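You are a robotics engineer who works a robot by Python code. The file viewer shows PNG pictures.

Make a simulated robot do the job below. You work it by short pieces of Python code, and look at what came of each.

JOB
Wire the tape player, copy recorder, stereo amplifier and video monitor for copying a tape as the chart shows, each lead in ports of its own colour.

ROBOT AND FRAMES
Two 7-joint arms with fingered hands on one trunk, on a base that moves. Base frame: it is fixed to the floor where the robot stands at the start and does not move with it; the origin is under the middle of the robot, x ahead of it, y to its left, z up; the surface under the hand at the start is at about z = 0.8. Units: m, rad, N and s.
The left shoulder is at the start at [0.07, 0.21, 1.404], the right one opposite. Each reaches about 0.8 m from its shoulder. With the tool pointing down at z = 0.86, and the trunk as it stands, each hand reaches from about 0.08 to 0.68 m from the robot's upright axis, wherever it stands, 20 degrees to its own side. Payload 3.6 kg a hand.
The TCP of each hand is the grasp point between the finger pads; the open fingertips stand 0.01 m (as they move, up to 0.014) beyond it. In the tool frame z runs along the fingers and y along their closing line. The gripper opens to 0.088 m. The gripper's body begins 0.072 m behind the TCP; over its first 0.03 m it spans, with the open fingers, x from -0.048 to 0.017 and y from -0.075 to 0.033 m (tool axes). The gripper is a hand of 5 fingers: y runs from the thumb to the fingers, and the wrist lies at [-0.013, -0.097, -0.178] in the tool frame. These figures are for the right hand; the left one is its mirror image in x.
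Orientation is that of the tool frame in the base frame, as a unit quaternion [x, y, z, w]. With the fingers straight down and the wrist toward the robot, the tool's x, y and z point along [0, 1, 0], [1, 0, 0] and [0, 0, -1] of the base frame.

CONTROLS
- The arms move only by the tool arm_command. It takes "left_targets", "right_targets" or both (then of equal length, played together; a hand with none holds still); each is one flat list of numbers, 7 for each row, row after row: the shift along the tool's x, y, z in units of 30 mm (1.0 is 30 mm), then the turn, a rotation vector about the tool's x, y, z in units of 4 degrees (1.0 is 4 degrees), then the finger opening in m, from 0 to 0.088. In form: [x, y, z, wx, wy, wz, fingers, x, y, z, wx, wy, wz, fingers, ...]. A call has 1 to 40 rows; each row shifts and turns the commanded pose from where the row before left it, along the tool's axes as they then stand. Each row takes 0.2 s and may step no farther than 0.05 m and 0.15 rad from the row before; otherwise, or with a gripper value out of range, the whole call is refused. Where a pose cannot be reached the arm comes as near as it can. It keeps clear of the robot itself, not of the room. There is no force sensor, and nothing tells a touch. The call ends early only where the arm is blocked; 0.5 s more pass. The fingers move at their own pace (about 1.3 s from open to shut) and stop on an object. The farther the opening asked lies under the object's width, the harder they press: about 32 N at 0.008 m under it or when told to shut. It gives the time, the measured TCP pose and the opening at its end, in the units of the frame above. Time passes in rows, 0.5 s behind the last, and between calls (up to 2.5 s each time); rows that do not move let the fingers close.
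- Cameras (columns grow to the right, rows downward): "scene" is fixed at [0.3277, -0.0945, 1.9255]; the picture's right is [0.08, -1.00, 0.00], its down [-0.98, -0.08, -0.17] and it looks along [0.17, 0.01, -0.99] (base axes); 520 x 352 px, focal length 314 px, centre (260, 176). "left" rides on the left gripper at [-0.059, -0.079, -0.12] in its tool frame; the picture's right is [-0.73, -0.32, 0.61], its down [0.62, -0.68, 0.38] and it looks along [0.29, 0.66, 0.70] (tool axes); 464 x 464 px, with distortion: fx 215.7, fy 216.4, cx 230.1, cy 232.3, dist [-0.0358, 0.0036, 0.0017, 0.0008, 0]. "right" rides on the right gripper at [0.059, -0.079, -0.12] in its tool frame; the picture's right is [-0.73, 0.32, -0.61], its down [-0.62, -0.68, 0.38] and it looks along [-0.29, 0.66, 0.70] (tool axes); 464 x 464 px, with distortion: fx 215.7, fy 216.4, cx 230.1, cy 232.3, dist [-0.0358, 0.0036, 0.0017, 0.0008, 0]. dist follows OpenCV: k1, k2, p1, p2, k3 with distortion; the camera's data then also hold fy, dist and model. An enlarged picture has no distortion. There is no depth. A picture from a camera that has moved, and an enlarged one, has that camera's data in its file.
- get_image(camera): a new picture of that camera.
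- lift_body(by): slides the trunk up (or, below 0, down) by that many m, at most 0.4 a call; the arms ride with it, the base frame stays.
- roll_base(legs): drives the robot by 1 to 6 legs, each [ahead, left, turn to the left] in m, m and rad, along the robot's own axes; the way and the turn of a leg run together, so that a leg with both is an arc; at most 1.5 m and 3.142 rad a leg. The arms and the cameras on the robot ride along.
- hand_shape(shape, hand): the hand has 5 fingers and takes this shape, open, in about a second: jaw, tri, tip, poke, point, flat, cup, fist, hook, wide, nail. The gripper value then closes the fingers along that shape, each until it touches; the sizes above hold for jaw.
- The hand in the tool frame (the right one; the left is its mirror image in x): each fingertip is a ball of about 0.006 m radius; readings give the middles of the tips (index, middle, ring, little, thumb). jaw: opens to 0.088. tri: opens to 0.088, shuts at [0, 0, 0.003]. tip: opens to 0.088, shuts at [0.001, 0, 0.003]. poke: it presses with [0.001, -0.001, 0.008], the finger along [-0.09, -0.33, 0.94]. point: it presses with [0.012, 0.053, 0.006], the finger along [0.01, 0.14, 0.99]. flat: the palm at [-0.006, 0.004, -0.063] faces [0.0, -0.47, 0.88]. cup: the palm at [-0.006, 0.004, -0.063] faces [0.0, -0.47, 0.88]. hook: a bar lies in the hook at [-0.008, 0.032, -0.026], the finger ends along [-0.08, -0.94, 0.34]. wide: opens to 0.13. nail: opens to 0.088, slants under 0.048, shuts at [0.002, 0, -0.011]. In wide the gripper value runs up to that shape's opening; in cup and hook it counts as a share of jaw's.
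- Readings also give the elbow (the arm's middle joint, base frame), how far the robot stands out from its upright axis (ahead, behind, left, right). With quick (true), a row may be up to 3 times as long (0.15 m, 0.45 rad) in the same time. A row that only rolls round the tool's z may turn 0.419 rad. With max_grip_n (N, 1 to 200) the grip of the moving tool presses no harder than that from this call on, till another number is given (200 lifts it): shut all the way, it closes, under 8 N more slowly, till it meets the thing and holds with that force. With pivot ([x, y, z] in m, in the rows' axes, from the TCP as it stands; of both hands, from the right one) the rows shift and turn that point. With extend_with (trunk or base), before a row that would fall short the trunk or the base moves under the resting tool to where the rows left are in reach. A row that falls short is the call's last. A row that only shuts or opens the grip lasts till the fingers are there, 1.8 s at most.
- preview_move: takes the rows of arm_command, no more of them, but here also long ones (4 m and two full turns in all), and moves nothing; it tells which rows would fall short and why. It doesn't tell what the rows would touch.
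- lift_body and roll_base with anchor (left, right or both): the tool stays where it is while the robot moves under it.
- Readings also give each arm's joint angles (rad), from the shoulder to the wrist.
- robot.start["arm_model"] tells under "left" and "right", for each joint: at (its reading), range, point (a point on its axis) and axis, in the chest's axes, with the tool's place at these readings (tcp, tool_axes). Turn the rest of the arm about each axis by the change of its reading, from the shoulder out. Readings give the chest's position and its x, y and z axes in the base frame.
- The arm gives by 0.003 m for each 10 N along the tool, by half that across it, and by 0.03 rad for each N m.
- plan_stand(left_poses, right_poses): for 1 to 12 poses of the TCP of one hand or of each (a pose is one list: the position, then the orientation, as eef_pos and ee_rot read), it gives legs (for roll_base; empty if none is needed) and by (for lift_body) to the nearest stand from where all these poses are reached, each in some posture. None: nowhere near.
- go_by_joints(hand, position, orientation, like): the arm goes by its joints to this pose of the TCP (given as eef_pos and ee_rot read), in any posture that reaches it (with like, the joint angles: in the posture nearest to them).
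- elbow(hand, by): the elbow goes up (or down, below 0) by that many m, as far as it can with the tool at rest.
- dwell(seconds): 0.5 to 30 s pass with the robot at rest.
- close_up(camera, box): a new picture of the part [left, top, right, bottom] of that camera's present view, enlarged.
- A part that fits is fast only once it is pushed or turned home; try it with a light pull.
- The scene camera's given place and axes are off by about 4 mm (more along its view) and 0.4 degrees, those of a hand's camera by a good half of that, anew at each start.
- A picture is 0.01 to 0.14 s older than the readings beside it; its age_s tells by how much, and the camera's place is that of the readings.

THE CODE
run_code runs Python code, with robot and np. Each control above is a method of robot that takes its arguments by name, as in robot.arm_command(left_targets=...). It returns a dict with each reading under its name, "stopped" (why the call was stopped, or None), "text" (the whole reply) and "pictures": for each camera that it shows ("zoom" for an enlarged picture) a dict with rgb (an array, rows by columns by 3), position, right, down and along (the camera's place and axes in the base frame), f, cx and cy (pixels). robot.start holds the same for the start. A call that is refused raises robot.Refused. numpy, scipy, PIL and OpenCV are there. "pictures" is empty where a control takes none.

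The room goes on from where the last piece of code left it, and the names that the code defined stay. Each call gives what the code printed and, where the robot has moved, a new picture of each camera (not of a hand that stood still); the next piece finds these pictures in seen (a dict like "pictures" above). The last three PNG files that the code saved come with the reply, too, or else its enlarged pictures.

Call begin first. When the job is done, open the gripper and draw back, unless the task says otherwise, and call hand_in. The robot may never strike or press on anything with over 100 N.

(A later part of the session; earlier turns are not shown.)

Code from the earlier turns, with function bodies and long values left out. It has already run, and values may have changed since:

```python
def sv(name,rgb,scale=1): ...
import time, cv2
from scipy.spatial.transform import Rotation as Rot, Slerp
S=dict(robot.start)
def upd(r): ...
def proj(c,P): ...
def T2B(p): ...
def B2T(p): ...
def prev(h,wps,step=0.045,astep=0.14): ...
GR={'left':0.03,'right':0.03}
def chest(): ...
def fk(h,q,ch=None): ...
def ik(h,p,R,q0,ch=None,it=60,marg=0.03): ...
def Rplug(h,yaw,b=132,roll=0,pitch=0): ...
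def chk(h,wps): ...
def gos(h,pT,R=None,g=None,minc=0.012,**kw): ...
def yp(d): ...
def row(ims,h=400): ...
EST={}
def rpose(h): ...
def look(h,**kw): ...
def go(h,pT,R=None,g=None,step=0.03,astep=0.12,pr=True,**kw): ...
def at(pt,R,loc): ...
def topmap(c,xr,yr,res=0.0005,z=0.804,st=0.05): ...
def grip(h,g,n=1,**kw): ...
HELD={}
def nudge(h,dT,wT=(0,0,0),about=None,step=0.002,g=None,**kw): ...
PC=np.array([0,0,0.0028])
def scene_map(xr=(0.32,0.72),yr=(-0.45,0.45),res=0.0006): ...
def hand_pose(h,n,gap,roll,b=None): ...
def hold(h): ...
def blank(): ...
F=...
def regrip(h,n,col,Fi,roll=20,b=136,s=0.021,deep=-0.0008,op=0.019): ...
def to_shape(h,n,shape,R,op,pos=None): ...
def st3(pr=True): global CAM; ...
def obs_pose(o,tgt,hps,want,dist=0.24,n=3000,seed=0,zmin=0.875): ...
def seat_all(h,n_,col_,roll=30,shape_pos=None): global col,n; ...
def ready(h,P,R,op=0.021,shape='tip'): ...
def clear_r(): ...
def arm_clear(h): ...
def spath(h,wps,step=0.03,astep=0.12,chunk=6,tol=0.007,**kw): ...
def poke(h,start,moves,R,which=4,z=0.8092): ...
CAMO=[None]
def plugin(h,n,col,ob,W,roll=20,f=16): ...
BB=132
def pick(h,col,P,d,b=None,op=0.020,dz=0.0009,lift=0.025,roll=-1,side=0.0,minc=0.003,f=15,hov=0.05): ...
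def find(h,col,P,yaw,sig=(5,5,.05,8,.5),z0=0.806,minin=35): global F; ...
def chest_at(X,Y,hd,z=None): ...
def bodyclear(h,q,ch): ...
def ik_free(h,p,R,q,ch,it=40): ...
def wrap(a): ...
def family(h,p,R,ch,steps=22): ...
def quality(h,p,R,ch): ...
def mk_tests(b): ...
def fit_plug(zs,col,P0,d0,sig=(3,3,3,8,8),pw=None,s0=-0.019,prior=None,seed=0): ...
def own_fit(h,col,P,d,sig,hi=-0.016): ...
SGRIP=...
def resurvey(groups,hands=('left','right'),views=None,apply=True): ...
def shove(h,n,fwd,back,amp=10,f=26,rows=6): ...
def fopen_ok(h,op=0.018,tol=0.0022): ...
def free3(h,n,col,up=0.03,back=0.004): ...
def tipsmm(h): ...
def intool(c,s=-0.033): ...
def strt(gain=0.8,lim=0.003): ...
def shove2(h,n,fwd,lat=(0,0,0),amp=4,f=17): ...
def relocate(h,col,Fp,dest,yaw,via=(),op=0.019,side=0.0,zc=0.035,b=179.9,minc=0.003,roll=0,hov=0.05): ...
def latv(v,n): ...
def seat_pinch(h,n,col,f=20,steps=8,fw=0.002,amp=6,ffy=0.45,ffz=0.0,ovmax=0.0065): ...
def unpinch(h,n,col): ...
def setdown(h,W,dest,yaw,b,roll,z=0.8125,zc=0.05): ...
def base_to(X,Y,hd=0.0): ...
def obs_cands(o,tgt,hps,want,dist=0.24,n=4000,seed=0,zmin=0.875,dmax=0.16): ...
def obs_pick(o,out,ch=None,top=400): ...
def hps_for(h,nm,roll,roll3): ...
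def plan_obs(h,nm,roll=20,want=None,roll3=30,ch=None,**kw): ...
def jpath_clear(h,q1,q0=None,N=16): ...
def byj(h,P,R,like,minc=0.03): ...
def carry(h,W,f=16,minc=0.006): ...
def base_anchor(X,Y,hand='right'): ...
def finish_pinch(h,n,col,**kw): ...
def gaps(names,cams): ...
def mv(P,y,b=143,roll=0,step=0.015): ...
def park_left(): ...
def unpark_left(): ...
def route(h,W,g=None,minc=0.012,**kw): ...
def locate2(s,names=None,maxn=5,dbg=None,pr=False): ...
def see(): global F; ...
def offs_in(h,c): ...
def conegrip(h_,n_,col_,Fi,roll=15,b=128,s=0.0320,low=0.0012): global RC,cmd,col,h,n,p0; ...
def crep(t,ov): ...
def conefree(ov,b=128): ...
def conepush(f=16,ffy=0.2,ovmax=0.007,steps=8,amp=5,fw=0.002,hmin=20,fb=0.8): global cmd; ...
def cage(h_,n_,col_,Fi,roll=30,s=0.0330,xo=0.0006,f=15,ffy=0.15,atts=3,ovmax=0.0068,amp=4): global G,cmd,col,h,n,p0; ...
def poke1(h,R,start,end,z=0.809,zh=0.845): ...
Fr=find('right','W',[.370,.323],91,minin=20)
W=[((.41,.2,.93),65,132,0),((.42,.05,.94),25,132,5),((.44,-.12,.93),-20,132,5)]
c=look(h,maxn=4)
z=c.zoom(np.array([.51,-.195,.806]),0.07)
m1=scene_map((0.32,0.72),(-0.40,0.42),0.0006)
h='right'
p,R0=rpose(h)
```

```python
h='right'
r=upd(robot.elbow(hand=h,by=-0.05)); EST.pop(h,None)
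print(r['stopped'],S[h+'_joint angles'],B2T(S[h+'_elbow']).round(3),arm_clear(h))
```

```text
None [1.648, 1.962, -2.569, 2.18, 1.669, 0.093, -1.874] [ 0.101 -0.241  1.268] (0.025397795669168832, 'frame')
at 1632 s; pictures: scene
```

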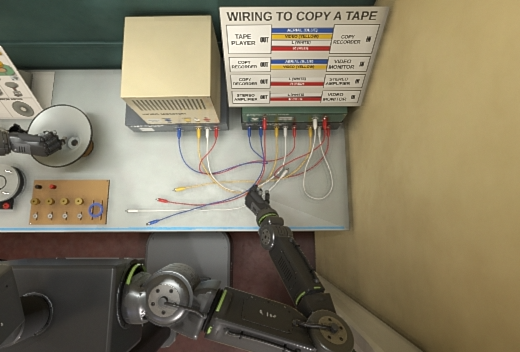

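```python
h='right'
Ph=(.462,-.152,.875); Rh=Rplug(h,-38)
for like in ([-0.3,1.0,-0.5,1.95,1.5,0.3,-1.6],[-0.5,0.8,-0.1,1.95,-1.0,0.1,0.6],[-0.5,0.6,0.1,1.95,-1.5,0.4,1.0]):
    qh,ok=ik(h,T2B(Ph),Rh,like); print(ok,qh.round(2),B2T(fk(h,qh)[2][3]).round(3),jpath_clear(h,qh))
    for Pm,ym in (((.45,.05,.97),25),((.48,0,.97),10),((.44,.1,.97),45)):
        qm,ok=ik(h,T2B(Pm),Rplug(h,ym),[0,0.9,-0.5,2.1,-1.2,0.5,0.8]); print('   ',Pm,ok,qm.round(2),jpath_clear(h,qm),jpath_clear(h,qh,qm))
```

```text
True [-0.97  1.36 -0.12  1.99  1.94  0.52 -1.86] [ 0.159 -0.248  1.238] (np.float64(0.015009433482936818), 'low', np.float64(1.0))
    (0.45, 0.05, 0.97) True [-0.81  1.51 -0.01  2.27 -0.76  0.31  0.42] (0.02278948025338691, 'frame', np.float64(0.13)) (np.float64(0.015009433482936707), 'low', np.float64(1.0))
    (0.48, 0, 0.97) True [-1.12  1.39  0.37  2.23 -0.85  0.25  0.61] (0.022593514835305195, 'frame', np.float64(0.07)) (np.float64(0.015009433482936596), 'low', np.float64(1.0))
    (0.44, 0.1, 0.97) True [-0.15  1.25 -0.46  2.22 -1.2   0.78  0.71] (0.02292018695692445, 'frame', np.float64(0.07)) (np.float64(0.015009433482936596), 'low', np.float64(1.0))
True [-0.96  1.    0.13  1.99 -0.92 -0.18  0.75] [ 0.082 -0.209  1.184] (np.float64(0.013257317875732588), 'low', np.float64(0.93))
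    (0.45, 0.05, 0.97) True [-0.81  1.51 -0.01  2.27 -0.76  0.31  0.42] (0.02278948025338691, 'frame', np.float64(0.13)) (np.float64(0.015000398509563806), 'low', np.float64(1.0))
    (0.48, 0, 0.97) True [-1.12  1.39  0.37  2.23 -0.85  0.25  0.61] (0.022593514835305195, 'frame', np.float64(0.07)) (np.float64(0.015000398509563806), 'low', np.float64(1.0))
    (0.44, 0.1, 0.97) True [-0.15  1.25 -0.46  2.22 -1.2   0.78  0.71] (0.02292018695692445, 'frame', np.float64(0.07)) (np.float64(0.015000398509563917), 'low', np.float64(1.0))
True [-0.82  0.56  0.35  1.99 -1.99  0.32  1.51] [ 0.033 -0.121  1.107] (np.float64(0.015003034994413356), 'low', np.float64(1.0))
    (0.45, 0.05, 0.97) True [-0.81  1.51 -0.01  2.27 -0.76  0.31  0.42] (0.02278948025338691, 'frame', np.float64(0.13)) (np.float64(0.015003034994413356), 'low', np.float64(1.0))
    (0.48, 0, 0.97) True [-1.12  1.39  0.37  2.23 -0.85  0.25  0.61] (0.022593514835305195, 'frame', np.float64(0.07)) (np.float64(0.015003034994413356), 'low', np.float64(1.0))
    (0.44, 0.1, 0.97) True [-0.15  1.25 -0.46  2.22 -1.2   0.78  0.71] (0.02292018695692445, 'frame', np.float64(0.07)) (np.float64(0.015003034994413467), 'low', np.float64(1.0))
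at 1632 s; pictures: none, as the robot has not moved
```

```python
h='right'
byj(h,(.44,.1,.97),Rplug(h,45),[-0.15,1.25,-0.46,2.22,-1.2,0.78,0.71],minc=0.02)
byj(h,(.462,-.152,.885),Rplug(h,-38),[-0.82,0.56,0.35,1.99,-1.99,0.32,1.51],minc=0.012)
print(arm_clear(h))
c=look(h,maxn=4); print(c.n)
z=c.zoom(np.array([.485,-.172,.804]),0.06)
blank(); sv('b.png',topmap(c.img(),(0.38,0.60),(-0.30,-0.05),0.0003,z=0.803)); sv('c.png',z['rgb'],1.5)
```

```text
joint path True [-0.15  1.25 -0.46  2.22 -1.2   0.78  0.71] (0.022920250451295726, 'frame', np.float64(0.07))
right [0.441 0.1   0.969] [-0.155, 1.267, -0.471, 2.22, -1.178, 0.768, 0.691] [ 0.21 -0.24  1.19] None
joint path True [-0.83  0.56  0.37  2.01 -2.    0.34  1.53] (np.float64(0.02500022115409939), 'low', np.float64(1.0))
right [ 0.464 -0.153  0.884] [-0.812, 0.51, 0.407, 2.016, -1.946, 0.405, 1.438] [ 0.03 -0.11  1.1 ] None
(0.15682232150363312, 'frame')
4
at 1637 s; pictures: scene, right, b.png, c.png
```

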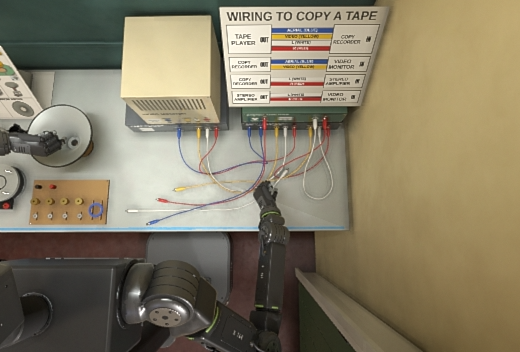

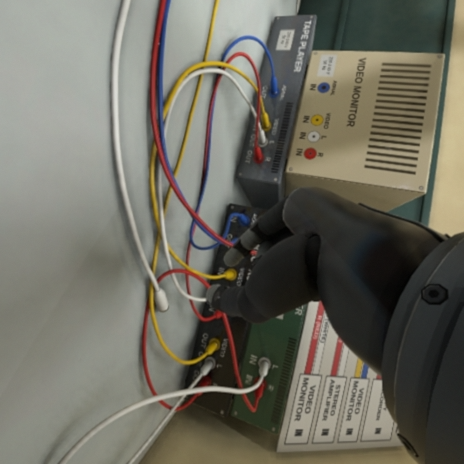

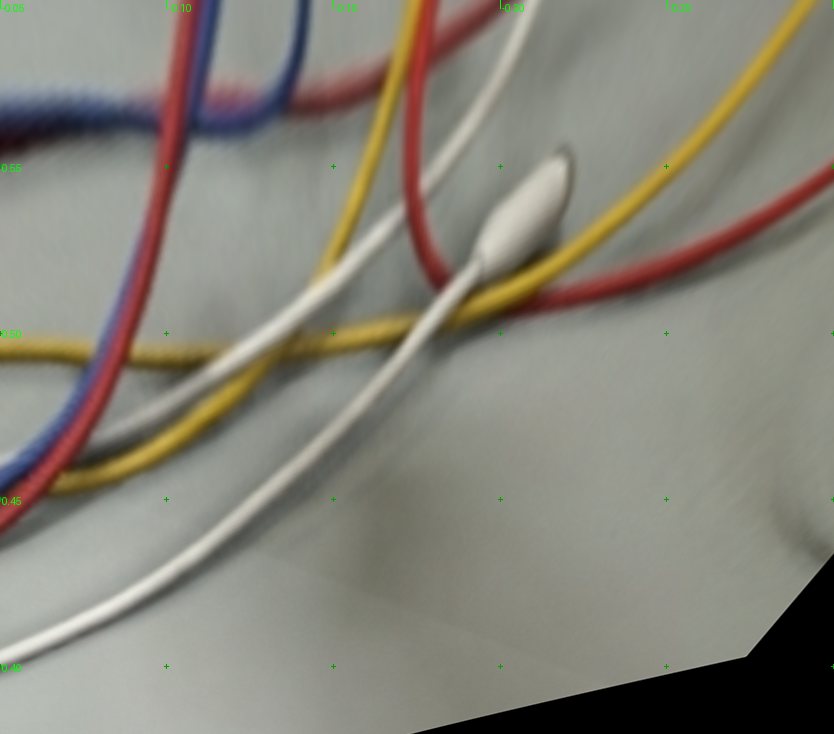

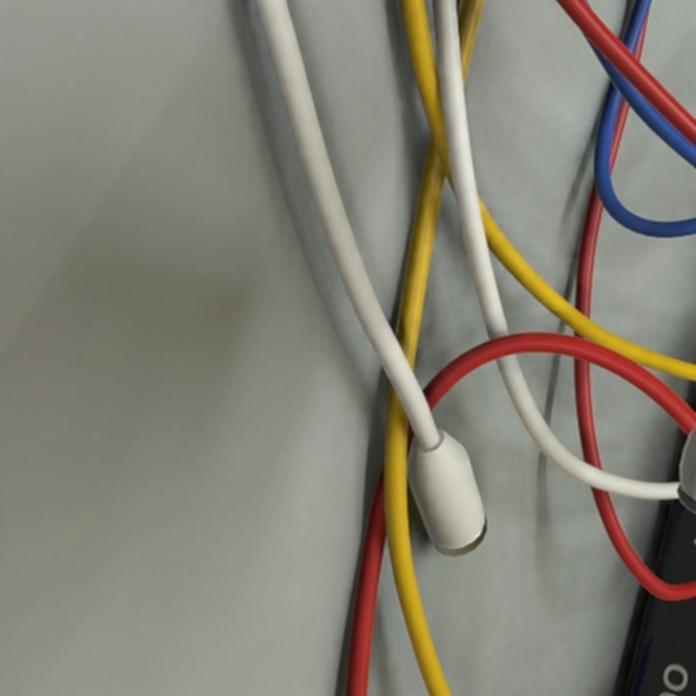

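```python
h='right'
cA=c; zA=cA.zoom(np.array([.475,-.16,.807]),0.05)
gos(h,(.468,-.158,.838),Rplug(h,-40),g=0.014,pr=True,minc=0.004,step=0.015)
cB=look(h,maxn=4); zB=cB.zoom(np.array([.475,-.16,.807]),0.05); print(cB.n,B2T(cA.o),B2T(cB.o))
def ridge(z,C0,u,zz,w=0.02):
    v=np.array([-u[1],u[0],0]); s=np.linspace(-w,w,201); P=np.array([T2B(np.array([C0[0],C0[1],zz])+t*v) for t in s]); px=proj(z,P)
    g=cv2.remap(z['rgb'].astype('float32'),px[:,0].astype('float32')[None],px[:,1].astype('float32')[None],cv2.INTER_LINEAR)[0]
    return s,g
blank(); sv('b.png',np.hstack([np.vstack([topmap(zz_,(0.43,0.53),(-0.21,-0.11),0.0003,z=z_,st=0.01) for zz_ in (zA,zB)]) for z_ in (0.802,0.806,0.810)]))
```

```text
right at [ 0.468 -0.159  0.836] q [-0.72  0.52  0.29  1.84 -1.9   0.28  1.34] elb [ 0.05 -0.1   1.09]
4 [ 0.311  -0.1365  0.9204] [ 0.3179 -0.136   0.8732]
at 1638 s; pictures: scene, right, b.png
```

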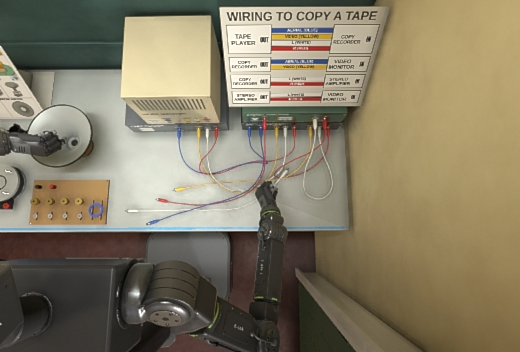

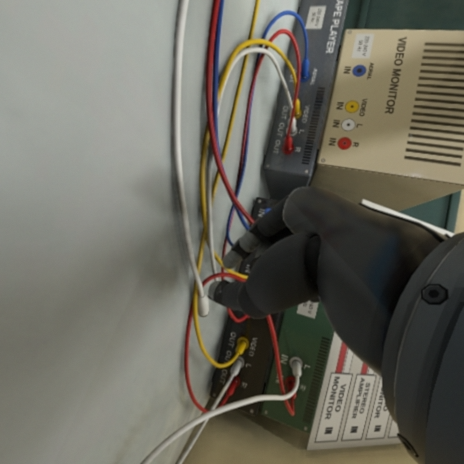

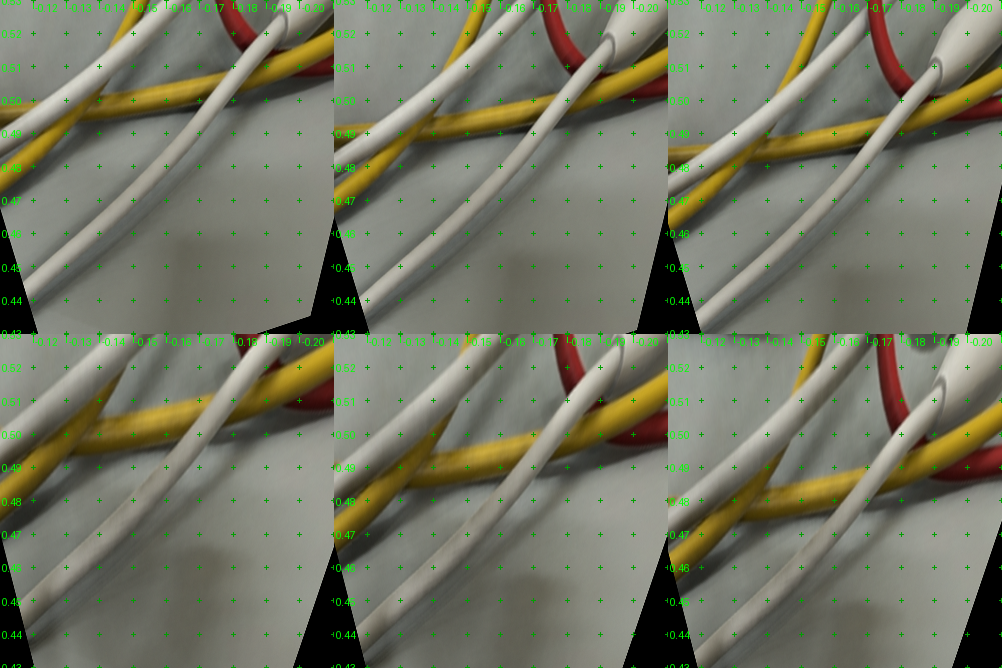

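```python
h='right'
R=Rplug(h,-41); G=np.array([.466,-.1565,.8092])
gos(h,at(G+[0,0,.012],R,PC),R,g=0.013,pr=False,minc=0.003,step=0.008); look(h,maxn=4)
go(h,at(G,R,PC),R,step=0.004,pr=False); c=look(h,maxn=4); z0=c.zoom(G,0.02)
grip(h,0.0,n=3,max_grip_n=7); c=look(h,maxn=4); z1=c.zoom(G,0.02)
nudge(h,[-0.004,0,0.010],step=0.004,max_grip_n=7); c=look(h,maxn=4); z2=c.zoom(G+[-0.004,0,0.01],0.02)
print(S[h+'_gripper_width'],tipsmm(h))
blank(); sv('b.png',row([z0['rgb'],z1['rgb'],z2['rgb']]))
```

```text
right grip 0.0001 ix [0.0058, 0.0043, 0.0046] th [0.0034, -0.004, 0.0044]
0.0001 [[1.1, 4.6, 3.2], [-7.3, -3.7, -46.8], [-2.5, -4.0, 2.4]]
at 1644 s; pictures: scene, right, b.png
```

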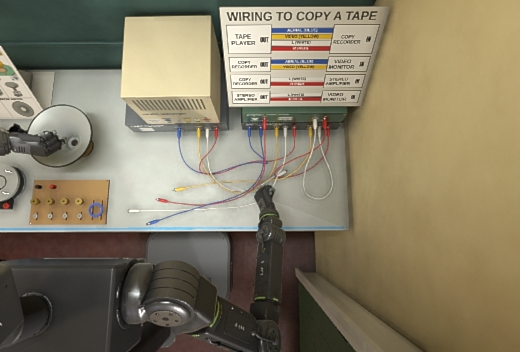

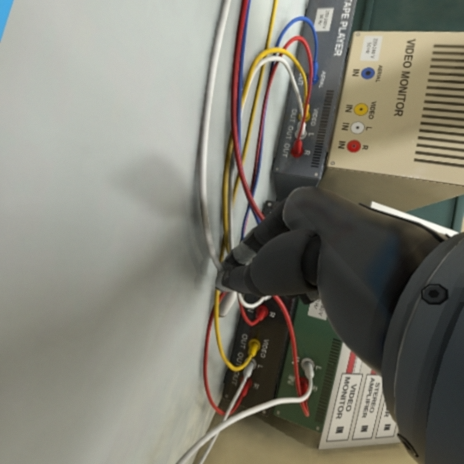

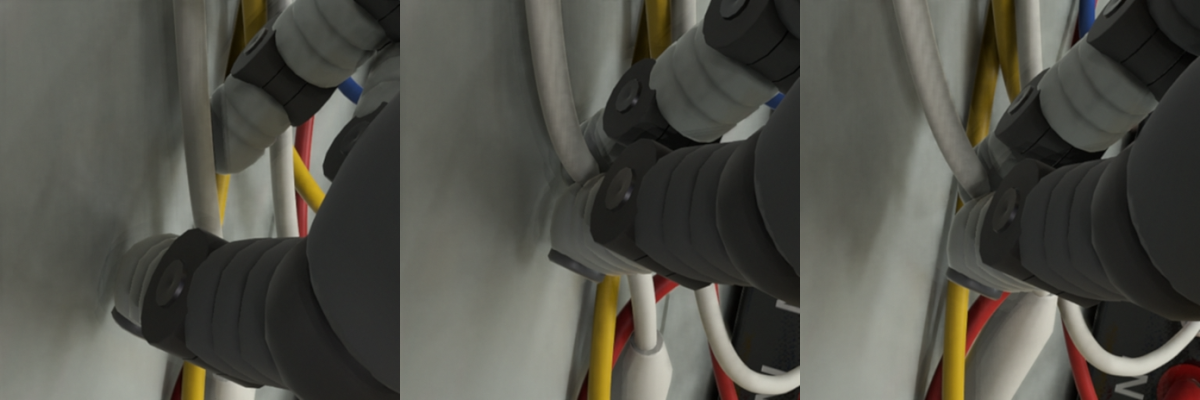

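```python
h='right'
R=Rplug(h,-30)
W=[(T2B(at([.44,-.15,.828],Rplug(h,-37),PC)),Rplug(h,-37),0),(T2B(at([.385,-.145,.820],R,PC)),R,0)]
print(chk(h,W),prev(h,W))
spath(h,W,step=0.012,max_grip_n=7)
c=look(h,maxn=4); print(tipsmm(h),S[h+'_joint angles'],B2T(S[h+'_elbow']).round(2),arm_clear(h))
blank(); sv('b.png',scene_map((0.32,0.62),(-0.36,0.05),0.0005))
```

```text
(0.026056912064157063, 'table:th1') every row is in reach
right fingertips at the last pose, as now bent (base frame): [[0.398, -0.11, 0.818], [0.367, -0.103, 0.857], [0.37, -0.106, 0.872], [0.372, -0.108, 0.882], [0.396, -0.118, 0.821]]
[[1.8, 4.4, 4.0], [-6.9, -2.9, -45.4], [-2.5, -4.0, 2.4]] [-0.895, 0.368, 0.426, 1.819, -1.25, 0.518, 0.515] [-0.   -0.07  1.1 ] (0.11659813093711258, 'table')
at 1647 s; pictures: scene, right, b.png
```

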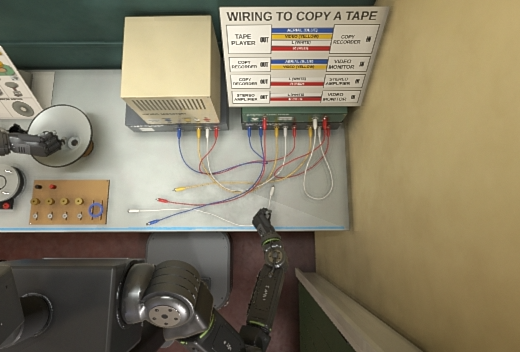

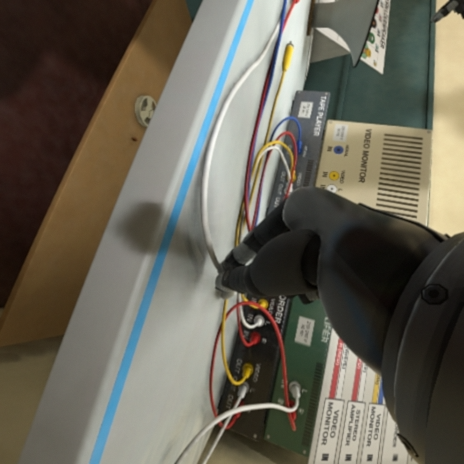

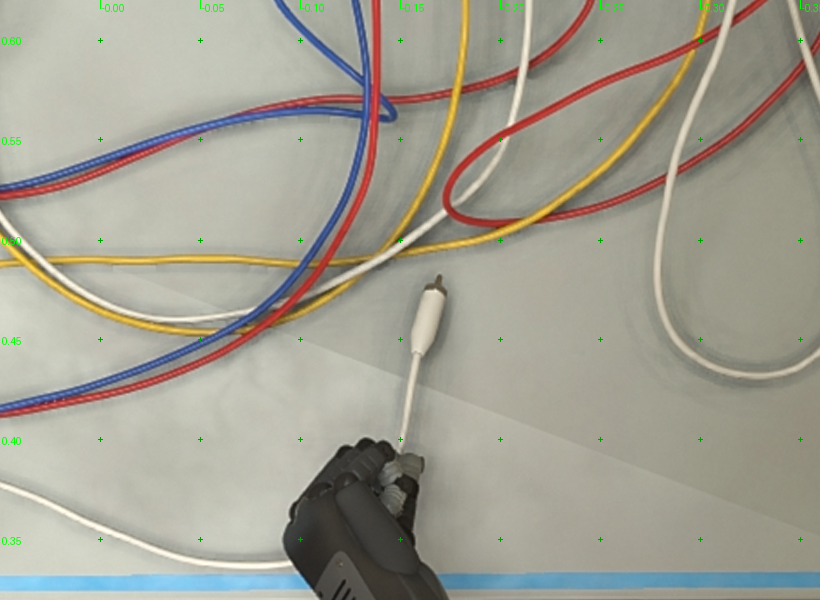

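```python
h='right'; col='W'; n='ampLo'
nudge(h,[-0.003,0,-0.008],step=0.004,max_grip_n=7)
grip(h,0.019,n=2); nudge(h,[0.01,0,0.05],step=0.012)
Rr=Rplug(h,-18); gos(h,(.44,-.16,.865),Rr,pr=True,step=0.02)
Fr=find('right','W',[.473,-.168],-15,minin=25)
blank(); sv('b.png',Fr['ims'][0]); sv('c.png',scene_map((0.32,0.72),(-0.40,0.42),0.0006))
ob=plan_obs(h,n,roll=20)
```

```text
right grip 0.0194 ix [0.0, 0.0154, 0.004] th [0.0007, -0.0165, 0.0024]
right at [ 0.441 -0.159  0.867] q [-0.84  0.63  0.44  1.81 -1.22  0.64  0.62] elb [ 0.04 -0.14  1.12]
found [ 0.4696 -0.1595  0.806 ] [5. 0.] [21] n 4 raw z,pitch [ 0.806 -0.1  ]
Traceback (most recent call last):
  File "code228", line 5, in <module>
    Fr=find('right','W',[.473,-.168],-15,minin=25)
  File "code78", line 8, in find
    if F['inl'][0]<minin: raise Abort('poor fit')
                          ^^^^^^^^^^^^^^^^^^^^^^^
Abort: poor fit
at 1651 s; pictures: scene, right, 8150_zoom.png, 8151_zoom.png, 8152_zoom.png
```

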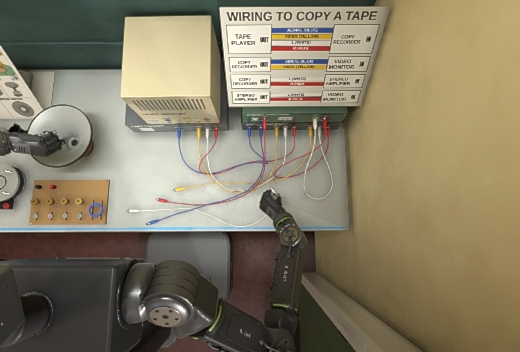

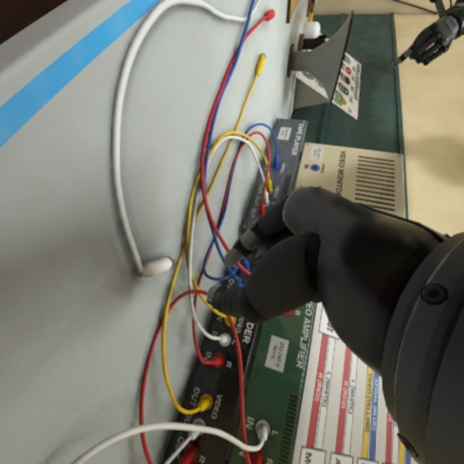

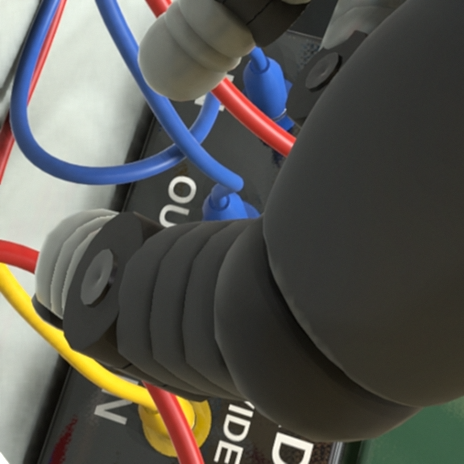

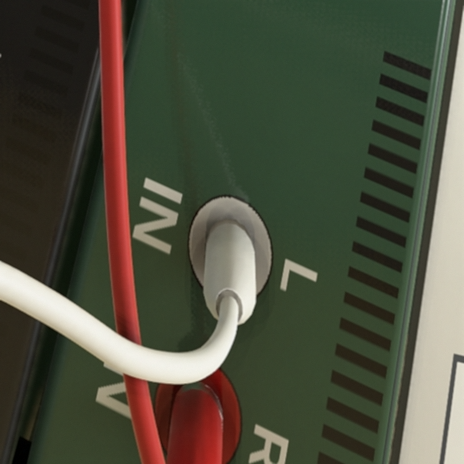

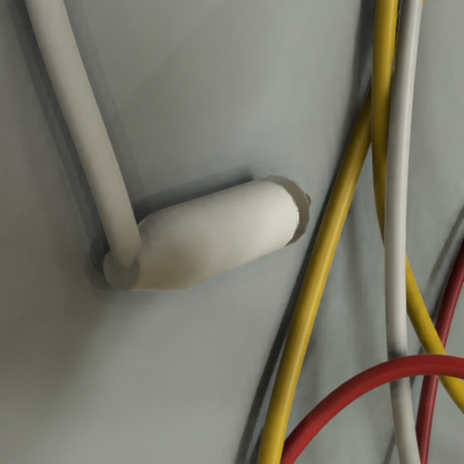

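```python
h='right'
c=look(h,maxn=4); z=c.zoom(np.array([.445,-.155,.806]),0.05)
tm=topmap(z,(0.38,0.52),(-0.22,-0.08),0.0002,z=0.806,st=0.01)
gos(h,(.40,-.21,.90),Rplug(h,-8),pr=True,step=0.02)
blank(); sv('b.png',tm); sv('c.png',scene_map((0.32,0.56),(-0.30,0.1),0.0004))
```

```text
right at [ 0.401 -0.211  0.897] q [-0.92  0.67  0.65  1.67 -1.03  1.    0.4 ] elb [ 0.03 -0.15  1.14]
at 1653 s; pictures: scene, right, b.png, c.png
```

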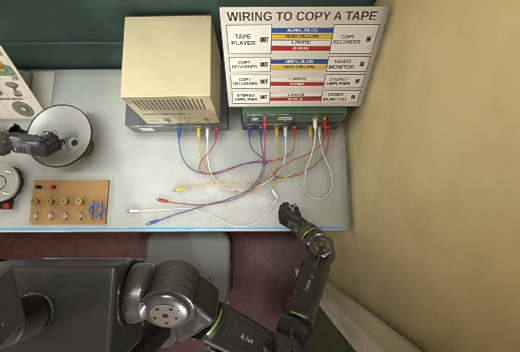

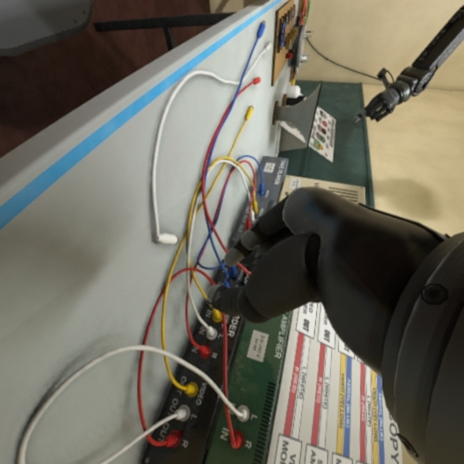

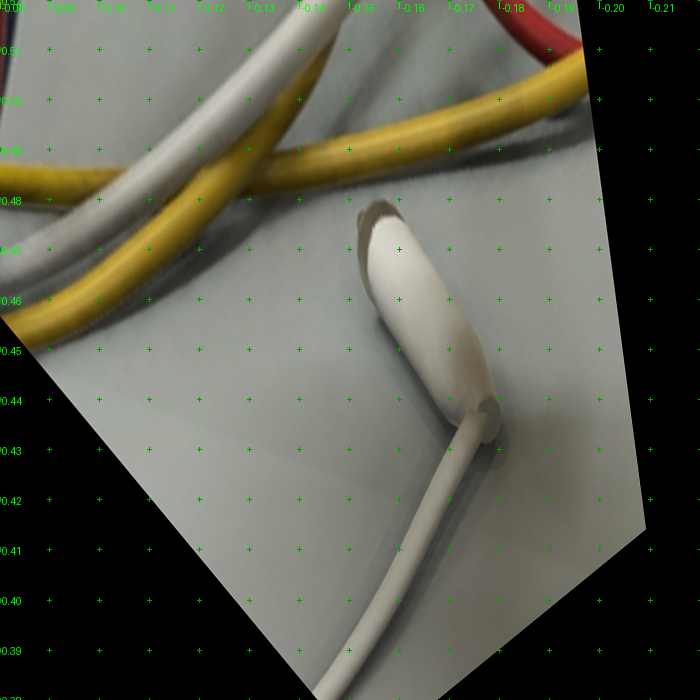

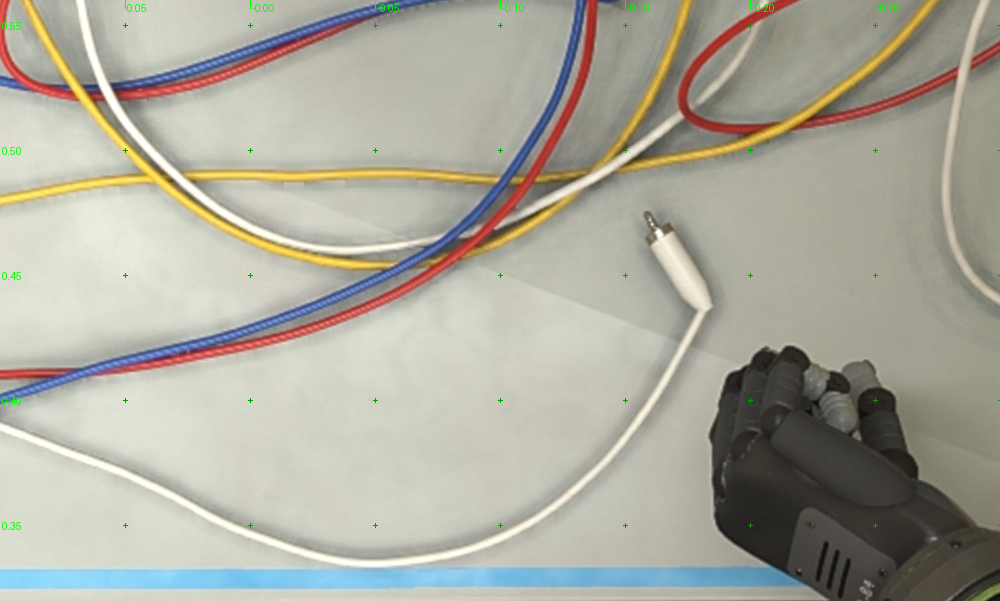

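```python
h='right'; col='W'; n='ampLo'
W=[((.435,-.175,.87),30,132,0)]
print(prev(h,[(T2B(p),Rplug(h,y,b=b,roll=r_),0.019) for p,y,b,r_ in W]))
route(h,W,g=0.019,step=0.02)
Fr=find('right','W',[.467,-.159],30,minin=25)
blank(); sv('b.png',Fr['ims'][0])
ob=plan_obs(h,n,roll=20)
```

```text
every row is in reach
right fingertips at the last pose, as now bent (base frame): [[0.441, -0.125, 0.868], [0.429, -0.156, 0.902], [0.434, -0.156, 0.917], [0.437, -0.155, 0.927], [0.458, -0.152, 0.868]]
right q [-0.52  1.07  0.08  1.3  -0.86  1.34 -0.02] elb [ 0.16 -0.22  1.16] (0.06316040323228196, 'frame')
found [ 0.4673 -0.1562  0.806 ] [32.2  0. ] [70] n 2 raw z,pitch [0.806 0.2  ]
obs [0.587 0.006 0.991] [-55.25   3.89  -7.42   0.29 291.41 316.1 ] [ 0.34 -0.89 -0.3 ] [ 1.41 -0.09 -2.02  1.23 -0.27  0.28  0.45]
at 1655 s; pictures: scene, right, b.png
```

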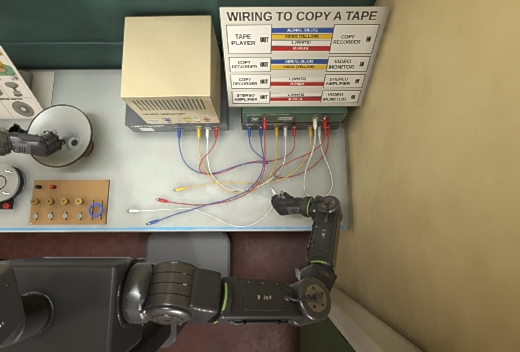

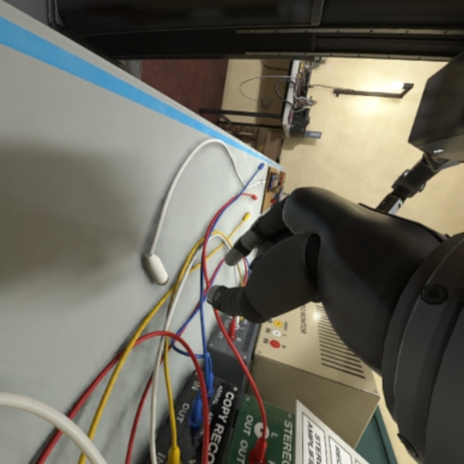

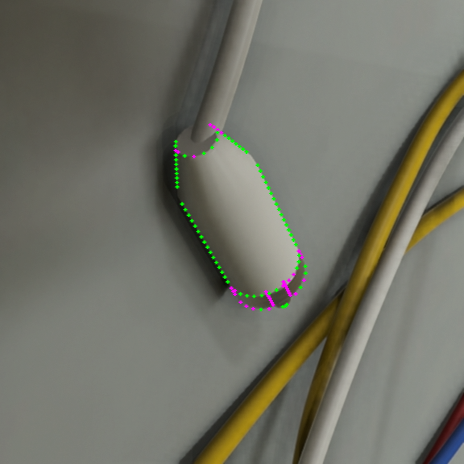

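```python
h='right'; col='W'; n='ampLo'
print(prev(h,[(T2B(at(Fr['P']-SGRIP*Fr['d'],Rplug(h,32),PC)),Rplug(h,32),0.019)]))
pick(h,col,Fr['P'],Fr['d'],op=.019,dz=.0006,lift=0.025,f=13)
print(tipsmm(h),S[h+'_joint angles'])
```

```text
every row is in reach
right fingertips at the last pose, as now bent (base frame): [[0.454, -0.118, 0.806], [0.443, -0.15, 0.84], [0.448, -0.15, 0.855], [0.451, -0.149, 0.866], [0.472, -0.145, 0.806]]
pick err [ 1.4  1.4 -0.3] n 1 inl [45] thumb x -0.0009
right grip 0.0123 ix [0.0017, 0.0104, 0.0028] th [0.0005, -0.0087, 0.0021]
right grip 0.0115 ix [0.0017, 0.0104, 0.0028] th [-0.0006, -0.0091, 0.0018]
lifted w 0.0114 offs [0.6, 1.5] inl [26] dx [-0.3  2.1 -1.8  1.6 -1.3]
[[1.7, 10.4, 2.8], [-7.0, -2.1, -48.8], [0.6, -9.7, 2.7]] [-0.171, 1.114, -0.41, 1.093, -0.712, 1.312, -0.176]
at 1661 s; pictures: scene, right, 8187_zoom.png, 8188_zoom.png, 8193_zoom.png
```

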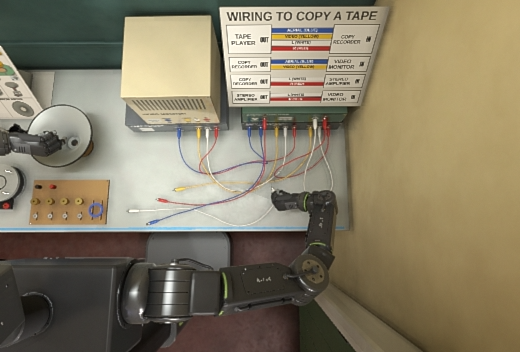

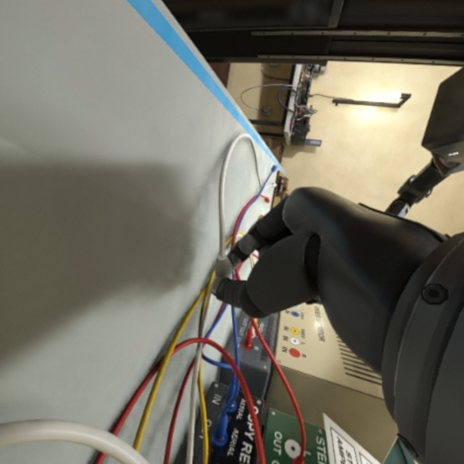

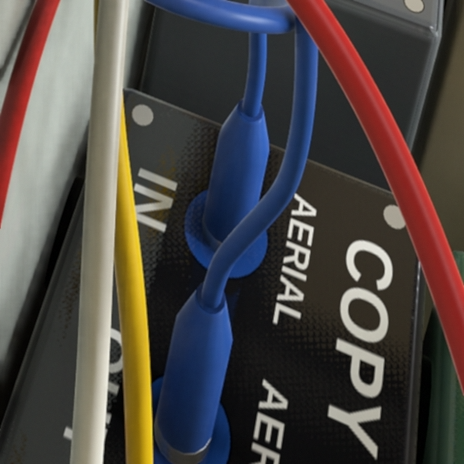

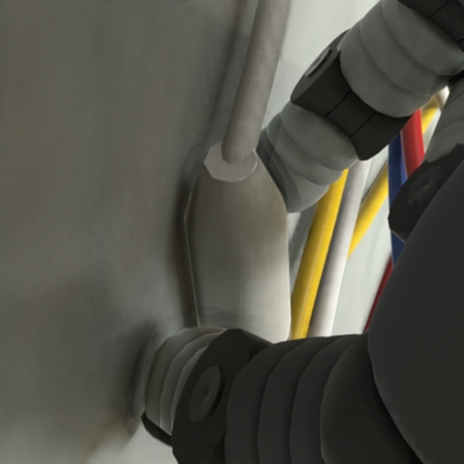

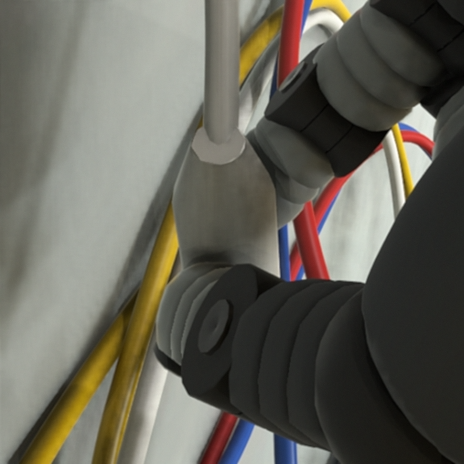

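```python
h='right'; col='W'; n='ampLo'
Wp=[((.47,-.165,.875),15,5),((.50,-.14,.945),3,15),((.56,-.108,.968),0,20)]
print(prev(h,[(T2B(p),Rplug(h,y,b=BB,roll=r_),0) for p,y,r_ in Wp]))
for w in Wp:
    carry(h,[w],f=12); print(tipsmm(h),arm_clear(h))
```

```text
every row is in reach
right fingertips at the last pose, as now bent (base frame): [[0.566, -0.055, 0.963], [0.533, -0.055, 1.006], [0.538, -0.052, 1.021], [0.541, -0.048, 1.029], [0.568, -0.074, 0.971]]
w 0.0109 q [-0.72  1.34 -0.08  1.53 -0.37  0.78 -0.14] elb [ 0.17 -0.25  1.23]
[[1.0, 9.5, 2.6], [-7.0, -2.1, -48.8], [0.6, -9.7, 2.7]] (0.052318078294552234, 'frame')
w 0.0099 q [-1.18  1.23  0.58  1.99 -1.12  0.43  0.69] elb [ 0.13 -0.24  1.24]
[[1.0, 9.5, 2.6], [-7.0, -2.1, -48.8], [-0.2, -11.7, 1.1]] (0.029854224401619694, 'frame')
w 0.0095 q [-1.17  1.5   0.56  2.06 -1.78  0.27  1.55] elb [ 0.2  -0.26  1.27]
[[1.0, 9.5, 2.6], [-7.0, -2.1, -48.8], [1.0, -10.1, 2.8]] (0.07026284670158357, 'frame')
at 1665 s; pictures: scene, right
```

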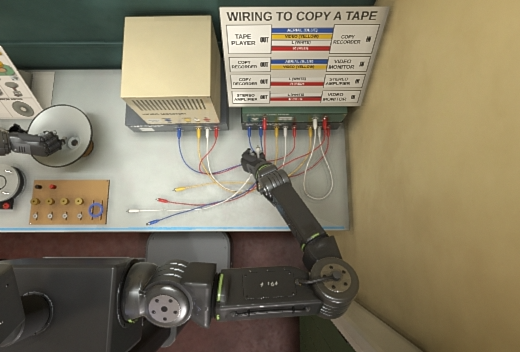

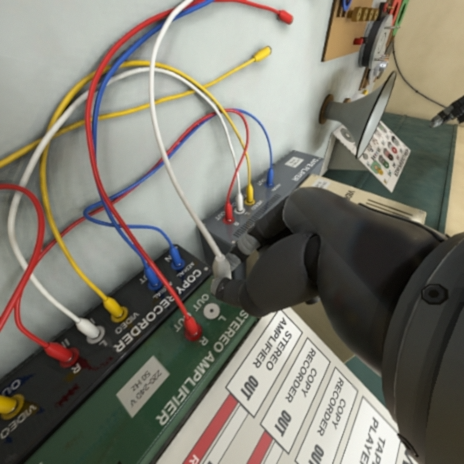

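```python
h='right'; col='W'; n='ampLo'
hp0=hand_pose(h,n,0.03,20); hp1=hand_pose(h,n,-0.004,20)
print(prev(h,[(hp0[0],hp0[1],0),(hp1[0],hp1[1],0)],step=0.01))
print(prev('left',[(ob[1],ob[2],GR['left'])]), chk('left',[(ob[1],ob[2])]))
print(S['left_joint angles'],B2T(S['left_elbow']))
for qq in family(h,hp1[0],hp1[1],chest())[::2][::2]:
    _,_,pts,_=fk(h,qq); print(qq.round(2),B2T(pts[3]).round(3))
```

```text
every row is in reach
right fingertips at the last pose, as now bent (base frame): [[0.673, -0.037, 0.925], [0.64, -0.038, 0.967], [0.644, -0.034, 0.982], [0.647, -0.03, 0.991], [0.674, -0.056, 0.933]]
every row is in reach
left fingertips at the last pose, as now bent (base frame): [[0.574, 0.037, 0.989], [0.566, 0.073, 1.021], [0.569, 0.072, 1.037], [0.571, 0.071, 1.048], [0.598, 0.058, 0.992]] (0.04129809590488237, 'left:wrist')
[2.082, 1.227, -2.529, 2.063, -0.511, 0.443, 0.581] [0.3185 0.7576 1.3393]
[ 0.76  1.23 -1.26  1.63  1.57 -0.37 -1.8 ] [ 0.295 -0.228  1.215]
[ 0.48  1.18 -0.88  1.64  1.47 -0.49 -1.82] [ 0.28  -0.222  1.187]
[ 0.25  1.06 -0.52  1.64  1.36 -0.66 -1.86] [ 0.265 -0.208  1.149]
[ 0.12  0.85 -0.19  1.64  1.22 -0.88 -1.95] [ 0.252 -0.174  1.099]
[ 0.1   0.59  0.08  1.64  1.05 -1.12 -2.09] [ 0.254 -0.121  1.052]
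[ 0.16  0.33  0.32  1.64  0.86 -1.35 -2.26] [ 0.272 -0.056  1.022]
[ 0.27  0.1   0.55  1.64  0.64 -1.54 -2.46] [0.304 0.008 1.014]
[ 0.42 -0.1   0.8   1.64  0.4  -1.67 -2.69] [0.344 0.062 1.029]
[ 0.61 -0.24  1.06  1.64  0.15 -1.73 -2.92] [0.386 0.1   1.06 ]
[ 0.83 -0.32  1.34  1.64 -0.1  -1.74  3.12] [0.425 0.122 1.103]
[ 1.06 -0.34  1.63  1.64 -0.34 -1.69  2.9 ] [0.459 0.127 1.153]
[ 0.76  1.23 -1.26  1.63  1.57 -0.37 -1.8 ] [ 0.295 -0.228  1.215]
[ 1.06  1.25 -1.64  1.64  1.67 -0.27 -1.82] [ 0.309 -0.229  1.238]
[ 1.34  1.22 -1.99  1.64  1.83 -0.17 -1.89] [ 0.323 -0.227  1.259]
[ 1.51  1.18 -2.23  1.64  2.12 -0.1  -2.12] [ 0.335 -0.223  1.275]
[ 1.59  1.16 -2.34  1.64  2.48 -0.07 -2.43] [ 0.342 -0.22   1.283]
[ 1.63  1.14 -2.4   1.63  2.84 -0.06 -2.77] [ 0.346 -0.218  1.288]
[ 1.66  1.13 -2.44  1.63 -3.09 -0.06 -3.11] [ 0.35  -0.217  1.292]
[ 1.69  1.11 -2.49  1.64 -2.73 -0.06  2.83] [ 0.353 -0.215  1.296]
[ 1.72  1.09 -2.55  1.64 -2.37 -0.08  2.49] [ 0.358 -0.212  1.301]
[ 1.78  1.05 -2.65  1.64 -2.   -0.12  2.17] [ 0.367 -0.206  1.31 ]
[ 1.87  0.92 -2.85  1.64 -1.68 -0.26  1.98] [ 0.391 -0.187  1.331]
at 1665 s; pictures: scene
```

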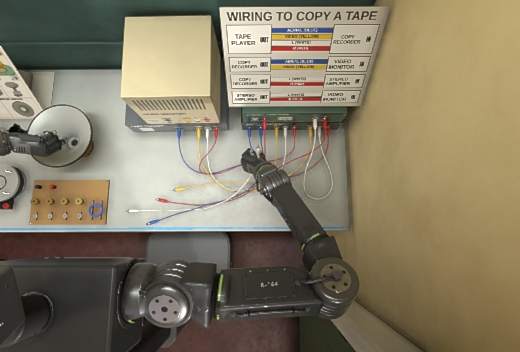

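```python
h='right'; col='W'; n='ampLo'
carry(h,[((.605,-.099,.952),0,20)],f=12)
r=upd(robot.elbow(hand=h,by=-0.07)); EST.pop(h,None)
print(r['stopped'],S[h+'_joint angles'],B2T(S[h+'_elbow']).round(3),arm_clear(h),tipsmm(h),S[h+'_gripper_width'])
plugin(h,n,col,ob,[],roll=20,f=13)
blank(); sv('b.png',row(F['ims']))
```

```text
w 0.0065 q [-1.18  1.82  0.42  1.9  -2.33  0.03  2.3 ] elb [ 0.29 -0.24  1.31]
None [-1.176, 1.822, 0.414, 1.899, -2.325, 0.028, 2.304] [ 0.294 -0.24   1.312] (0.1512646352711261, 'wall') [[1.3, 8.6, 2.9], [-6.9, -1.7, -47.1], [1.0, -10.1, 2.8]] 0.0075
Traceback (most recent call last):
  File "code234", line 5, in <module>
    plugin(h,n,col,ob,[],roll=20,f=13)
    ~~~~~~^^^^^^^^^^^^^^^^^^^^^^^^^^^^
  File "code76", line 7, in plugin
    spath(h,W,step=0.03,astep=0.14,max_grip_n=f); print('w',S[h+'_gripper_width'],'q',S[h+'_joint angles'])
    ~~~~~^^^^^^^^^^^^^^^^^^^^^^^^^^^^^^^^^^^^^^^
  File "code74", line 17, in spath
    if np.linalg.norm(p1-p)>tol or Rot.from_matrix(R1@R.T).magnitude()>0.04: raise Abort('fell short %s q %s | %s'%(B2T(p1-p),S[h+'_joint angles'],[l for l in r['text'].split('\n') if 'short' in l]))
                                                                             ^^^^^^^^^^^^^^^^^^^^^^^^^^^^^^^^^^^^^^^^^^^^^^^^^^^^^^^^^^^^^^^^^^^^^^^^^^^^^^^^^^^^^^^^^^^^^^^^^^^^^^^^^^^^^^^^^^^^^^^^^^
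Abort: fell short [-0.0267 -0.0039  0.0191] q [-1.176, 1.824, 0.415, 1.899, -2.323, 0.028, 2.304] | ['right hand out of reach, approached as far as the arm can: row 1 (row 1: joint 1 at its end (1 is at the shoulder); short by 0.016 m and 0.0 rad)']
at 1667 s; pictures: scene, right
```

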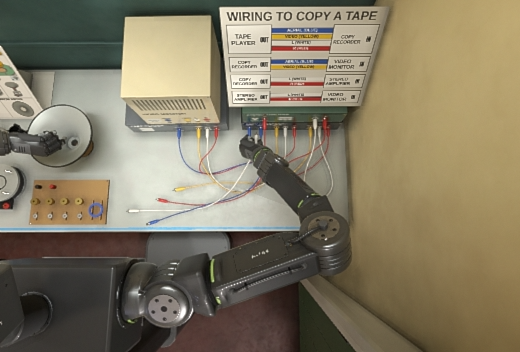

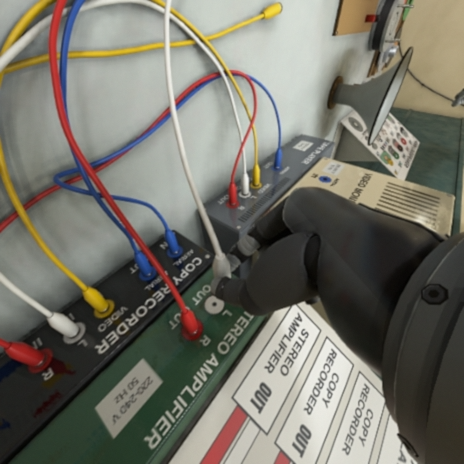

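```python
h='right'; col='W'; n='ampLo'
c=look(h,maxn=4); p,R=c.tool(); P=B2T(p+R@HELD[h][0]); d=B2T(R@HELD[h][1])
z=c.zoom(P-0.022*d,0.024); CAMO[0]=c
Fo=own_fit(h,col,P,d,(2,1.5,1.5,7,9)); print(Fo['P'],yp(Fo['d']),Fo['inl'],P,hold(h))
blank(); sv('b.png',row([z['rgb'],Fo['ims'][0]]))
q0=np.array(S[h+'_joint angles']); p,R=rpose(h)
for like in ([-0.3,1.3,-0.3,1.9,-1.7,0.3,1.7],[0,1.2,-0.6,1.9,-1.7,0.4,1.5],[0.3,1.2,-0.8,1.9,1.5,-0.4,-1.8]):
    q,ok=ik(h,p,R,like); print(ok,q.round(2),B2T(fk(h,q)[2][3]).round(3))
    for t in np.linspace(0,1,5):
        p_,R_,pts,_=fk(h,q0+(q-q0)*t); print('   ',round(t,2),B2T(p_).round(3),np.degrees(Rot.from_matrix(R_@R.T).magnitude()).round(0),B2T(pts[3]).round(3))
```

```text
[ 0.6279 -0.1012  0.9479] [-0.3  0.4] [40] [ 0.6279 -0.1017  0.9508] 0.021
True [-0.06  1.28 -0.36  1.88 -1.76  0.5   1.41] [ 0.221 -0.239  1.202]
    0.0 [ 0.604 -0.1    0.953] 0.0 [ 0.292 -0.242  1.311]
    0.25 [ 0.6   -0.161  0.969] 9.0 [ 0.251 -0.251  1.305]
    0.5 [ 0.591 -0.182  0.968] 12.0 [ 0.221 -0.254  1.28 ]
    0.75 [ 0.591 -0.161  0.957] 9.0 [ 0.21  -0.25   1.243]
    1.0 [ 0.606 -0.102  0.952] 0.0 [ 0.221 -0.239  1.202]
True [ 0.06  1.35 -0.54  1.88 -1.74  0.43  1.44] [ 0.23  -0.243  1.22 ]
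    0.0 [ 0.604 -0.1    0.953] 0.0 [ 0.292 -0.242  1.311]
    0.25 [ 0.599 -0.159  0.969] 8.0 [ 0.254 -0.251  1.309]
    0.5 [ 0.59  -0.18   0.968] 11.0 [ 0.226 -0.254  1.288]
    0.75 [ 0.591 -0.159  0.957] 8.0 [ 0.217 -0.252  1.255]
    1.0 [ 0.606 -0.102  0.952] 0.0 [ 0.23  -0.243  1.22 ]
True [ 0.25  1.4  -0.78  1.88  1.42 -0.37 -1.68] [ 0.239 -0.246  1.235]
    0.0 [ 0.604 -0.1    0.953] 0.0 [ 0.292 -0.242  1.311]
    0.25 [ 0.617 -0.145  0.992] 11.0 [ 0.255 -0.251  1.313]
    0.5 [ 0.622 -0.19   1.005] 21.0 [ 0.229 -0.254  1.295]
    0.75 [ 0.611 -0.189  0.975] 19.0 [ 0.222 -0.253  1.265]
    1.0 [ 0.606 -0.102  0.952] 0.0 [ 0.239 -0.246  1.235]
at 1667 s; pictures: b.png
```

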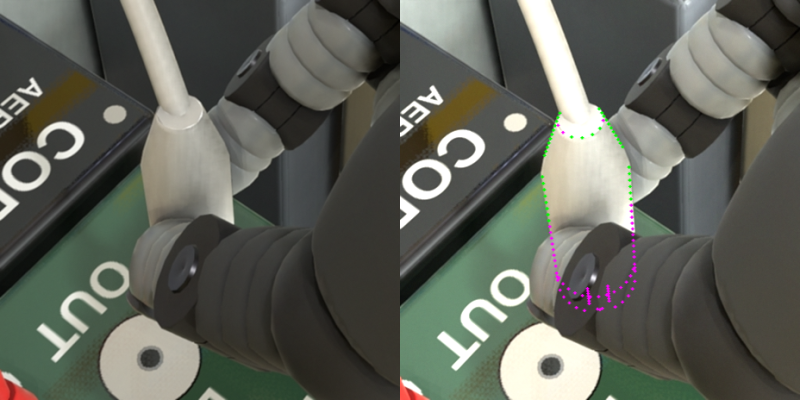

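```python
h='right'
q0=np.array(S[h+'_joint angles']); p,R=rpose(h)
for P in ((.606,-.10,.953),(.59,-.09,.965),(.57,-.09,.965)):
  for like in ([-0.3,1.1,-0.1,1.9,-1.9,0.6,1.6],[-0.2,0.9,0.0,1.9,-1.9,0.9,1.4],[-0.1,1.25,-0.3,1.9,-1.8,0.5,1.4]):
    q,ok=ik(h,T2B(P),R,like); PP=np.array([B2T(fk(h,q0+(q-q0)*t)[0]) for t in np.linspace(0,1,11)])
    print(P,ok,q.round(2),B2T(fk(h,q)[2][3]).round(3),PP.min(0).round(3),PP.max(0).round(3),jpath_clear(h,q))
```

```text
(0.606, -0.1, 0.953) True [-0.16  1.16 -0.17  1.89 -1.82  0.64  1.36] [ 0.208 -0.226  1.17 ] [ 0.588 -0.189  0.952] [ 0.606 -0.1    0.972] (0.07001549428654603, 'frame', np.float64(0.67))
(0.606, -0.1, 0.953) True [-0.19  0.94  0.03  1.89 -1.9   0.86  1.27] [ 0.194 -0.195  1.118] [ 0.582 -0.208  0.951] [ 0.606 -0.1    0.976] (0.05962894650998703, 'frame', np.float64(0.6))
(0.606, -0.1, 0.953) True [-0.1   1.26 -0.31  1.89 -1.78  0.54  1.41] [ 0.218 -0.236  1.195] [ 0.589 -0.183  0.953] [ 0.606 -0.1    0.971] (0.07680190289101536, 'frame', np.float64(0.73))
(0.59, -0.09, 0.965) True [-0.28  1.2  -0.09  1.99 -1.87  0.62  1.46] [ 0.197 -0.233  1.184] [ 0.582 -0.168  0.953] [ 0.604 -0.09   0.973] (0.06839963251074486, 'frame', np.float64(0.73))
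(0.59, -0.09, 0.965) True [-0.28  0.96  0.08  1.99 -1.93  0.86  1.34] [ 0.18  -0.2    1.126] [ 0.576 -0.189  0.953] [ 0.604 -0.09   0.976] (0.057756432383139225, 'frame', np.float64(0.6))
(0.59, -0.09, 0.965) True [-0.2   1.33 -0.26  1.99 -1.85  0.48  1.54] [ 0.212 -0.244  1.218] [ 0.584 -0.159  0.953] [ 0.604 -0.09   0.972] (0.07803316608999065, 'frame', np.float64(0.8))
(0.57, -0.09, 0.965) True [-0.45  1.25  0.02  2.05 -1.88  0.55  1.49] [ 0.184 -0.239  1.201] [ 0.57  -0.151  0.953] [ 0.604 -0.09   0.969] (0.06371349213882112, 'frame', np.float64(0.87))
(0.57, -0.09, 0.965) True [-0.4   0.97  0.16  2.05 -1.93  0.83  1.35] [ 0.161 -0.203  1.134] [ 0.565 -0.177  0.953] [ 0.604 -0.09   0.973] (0.05351501616359823, 'frame', np.float64(0.67))
(0.57, -0.09, 0.965) True [-0.37  1.45 -0.19  2.05 -1.9   0.35  1.65] [ 0.211 -0.251  1.251] [ 0.57  -0.137  0.953] [ 0.604 -0.09   0.968] (0.07939830211326958, 'frame', np.float64(1.0))
at 1667 s; pictures: none, as the robot has not moved
```

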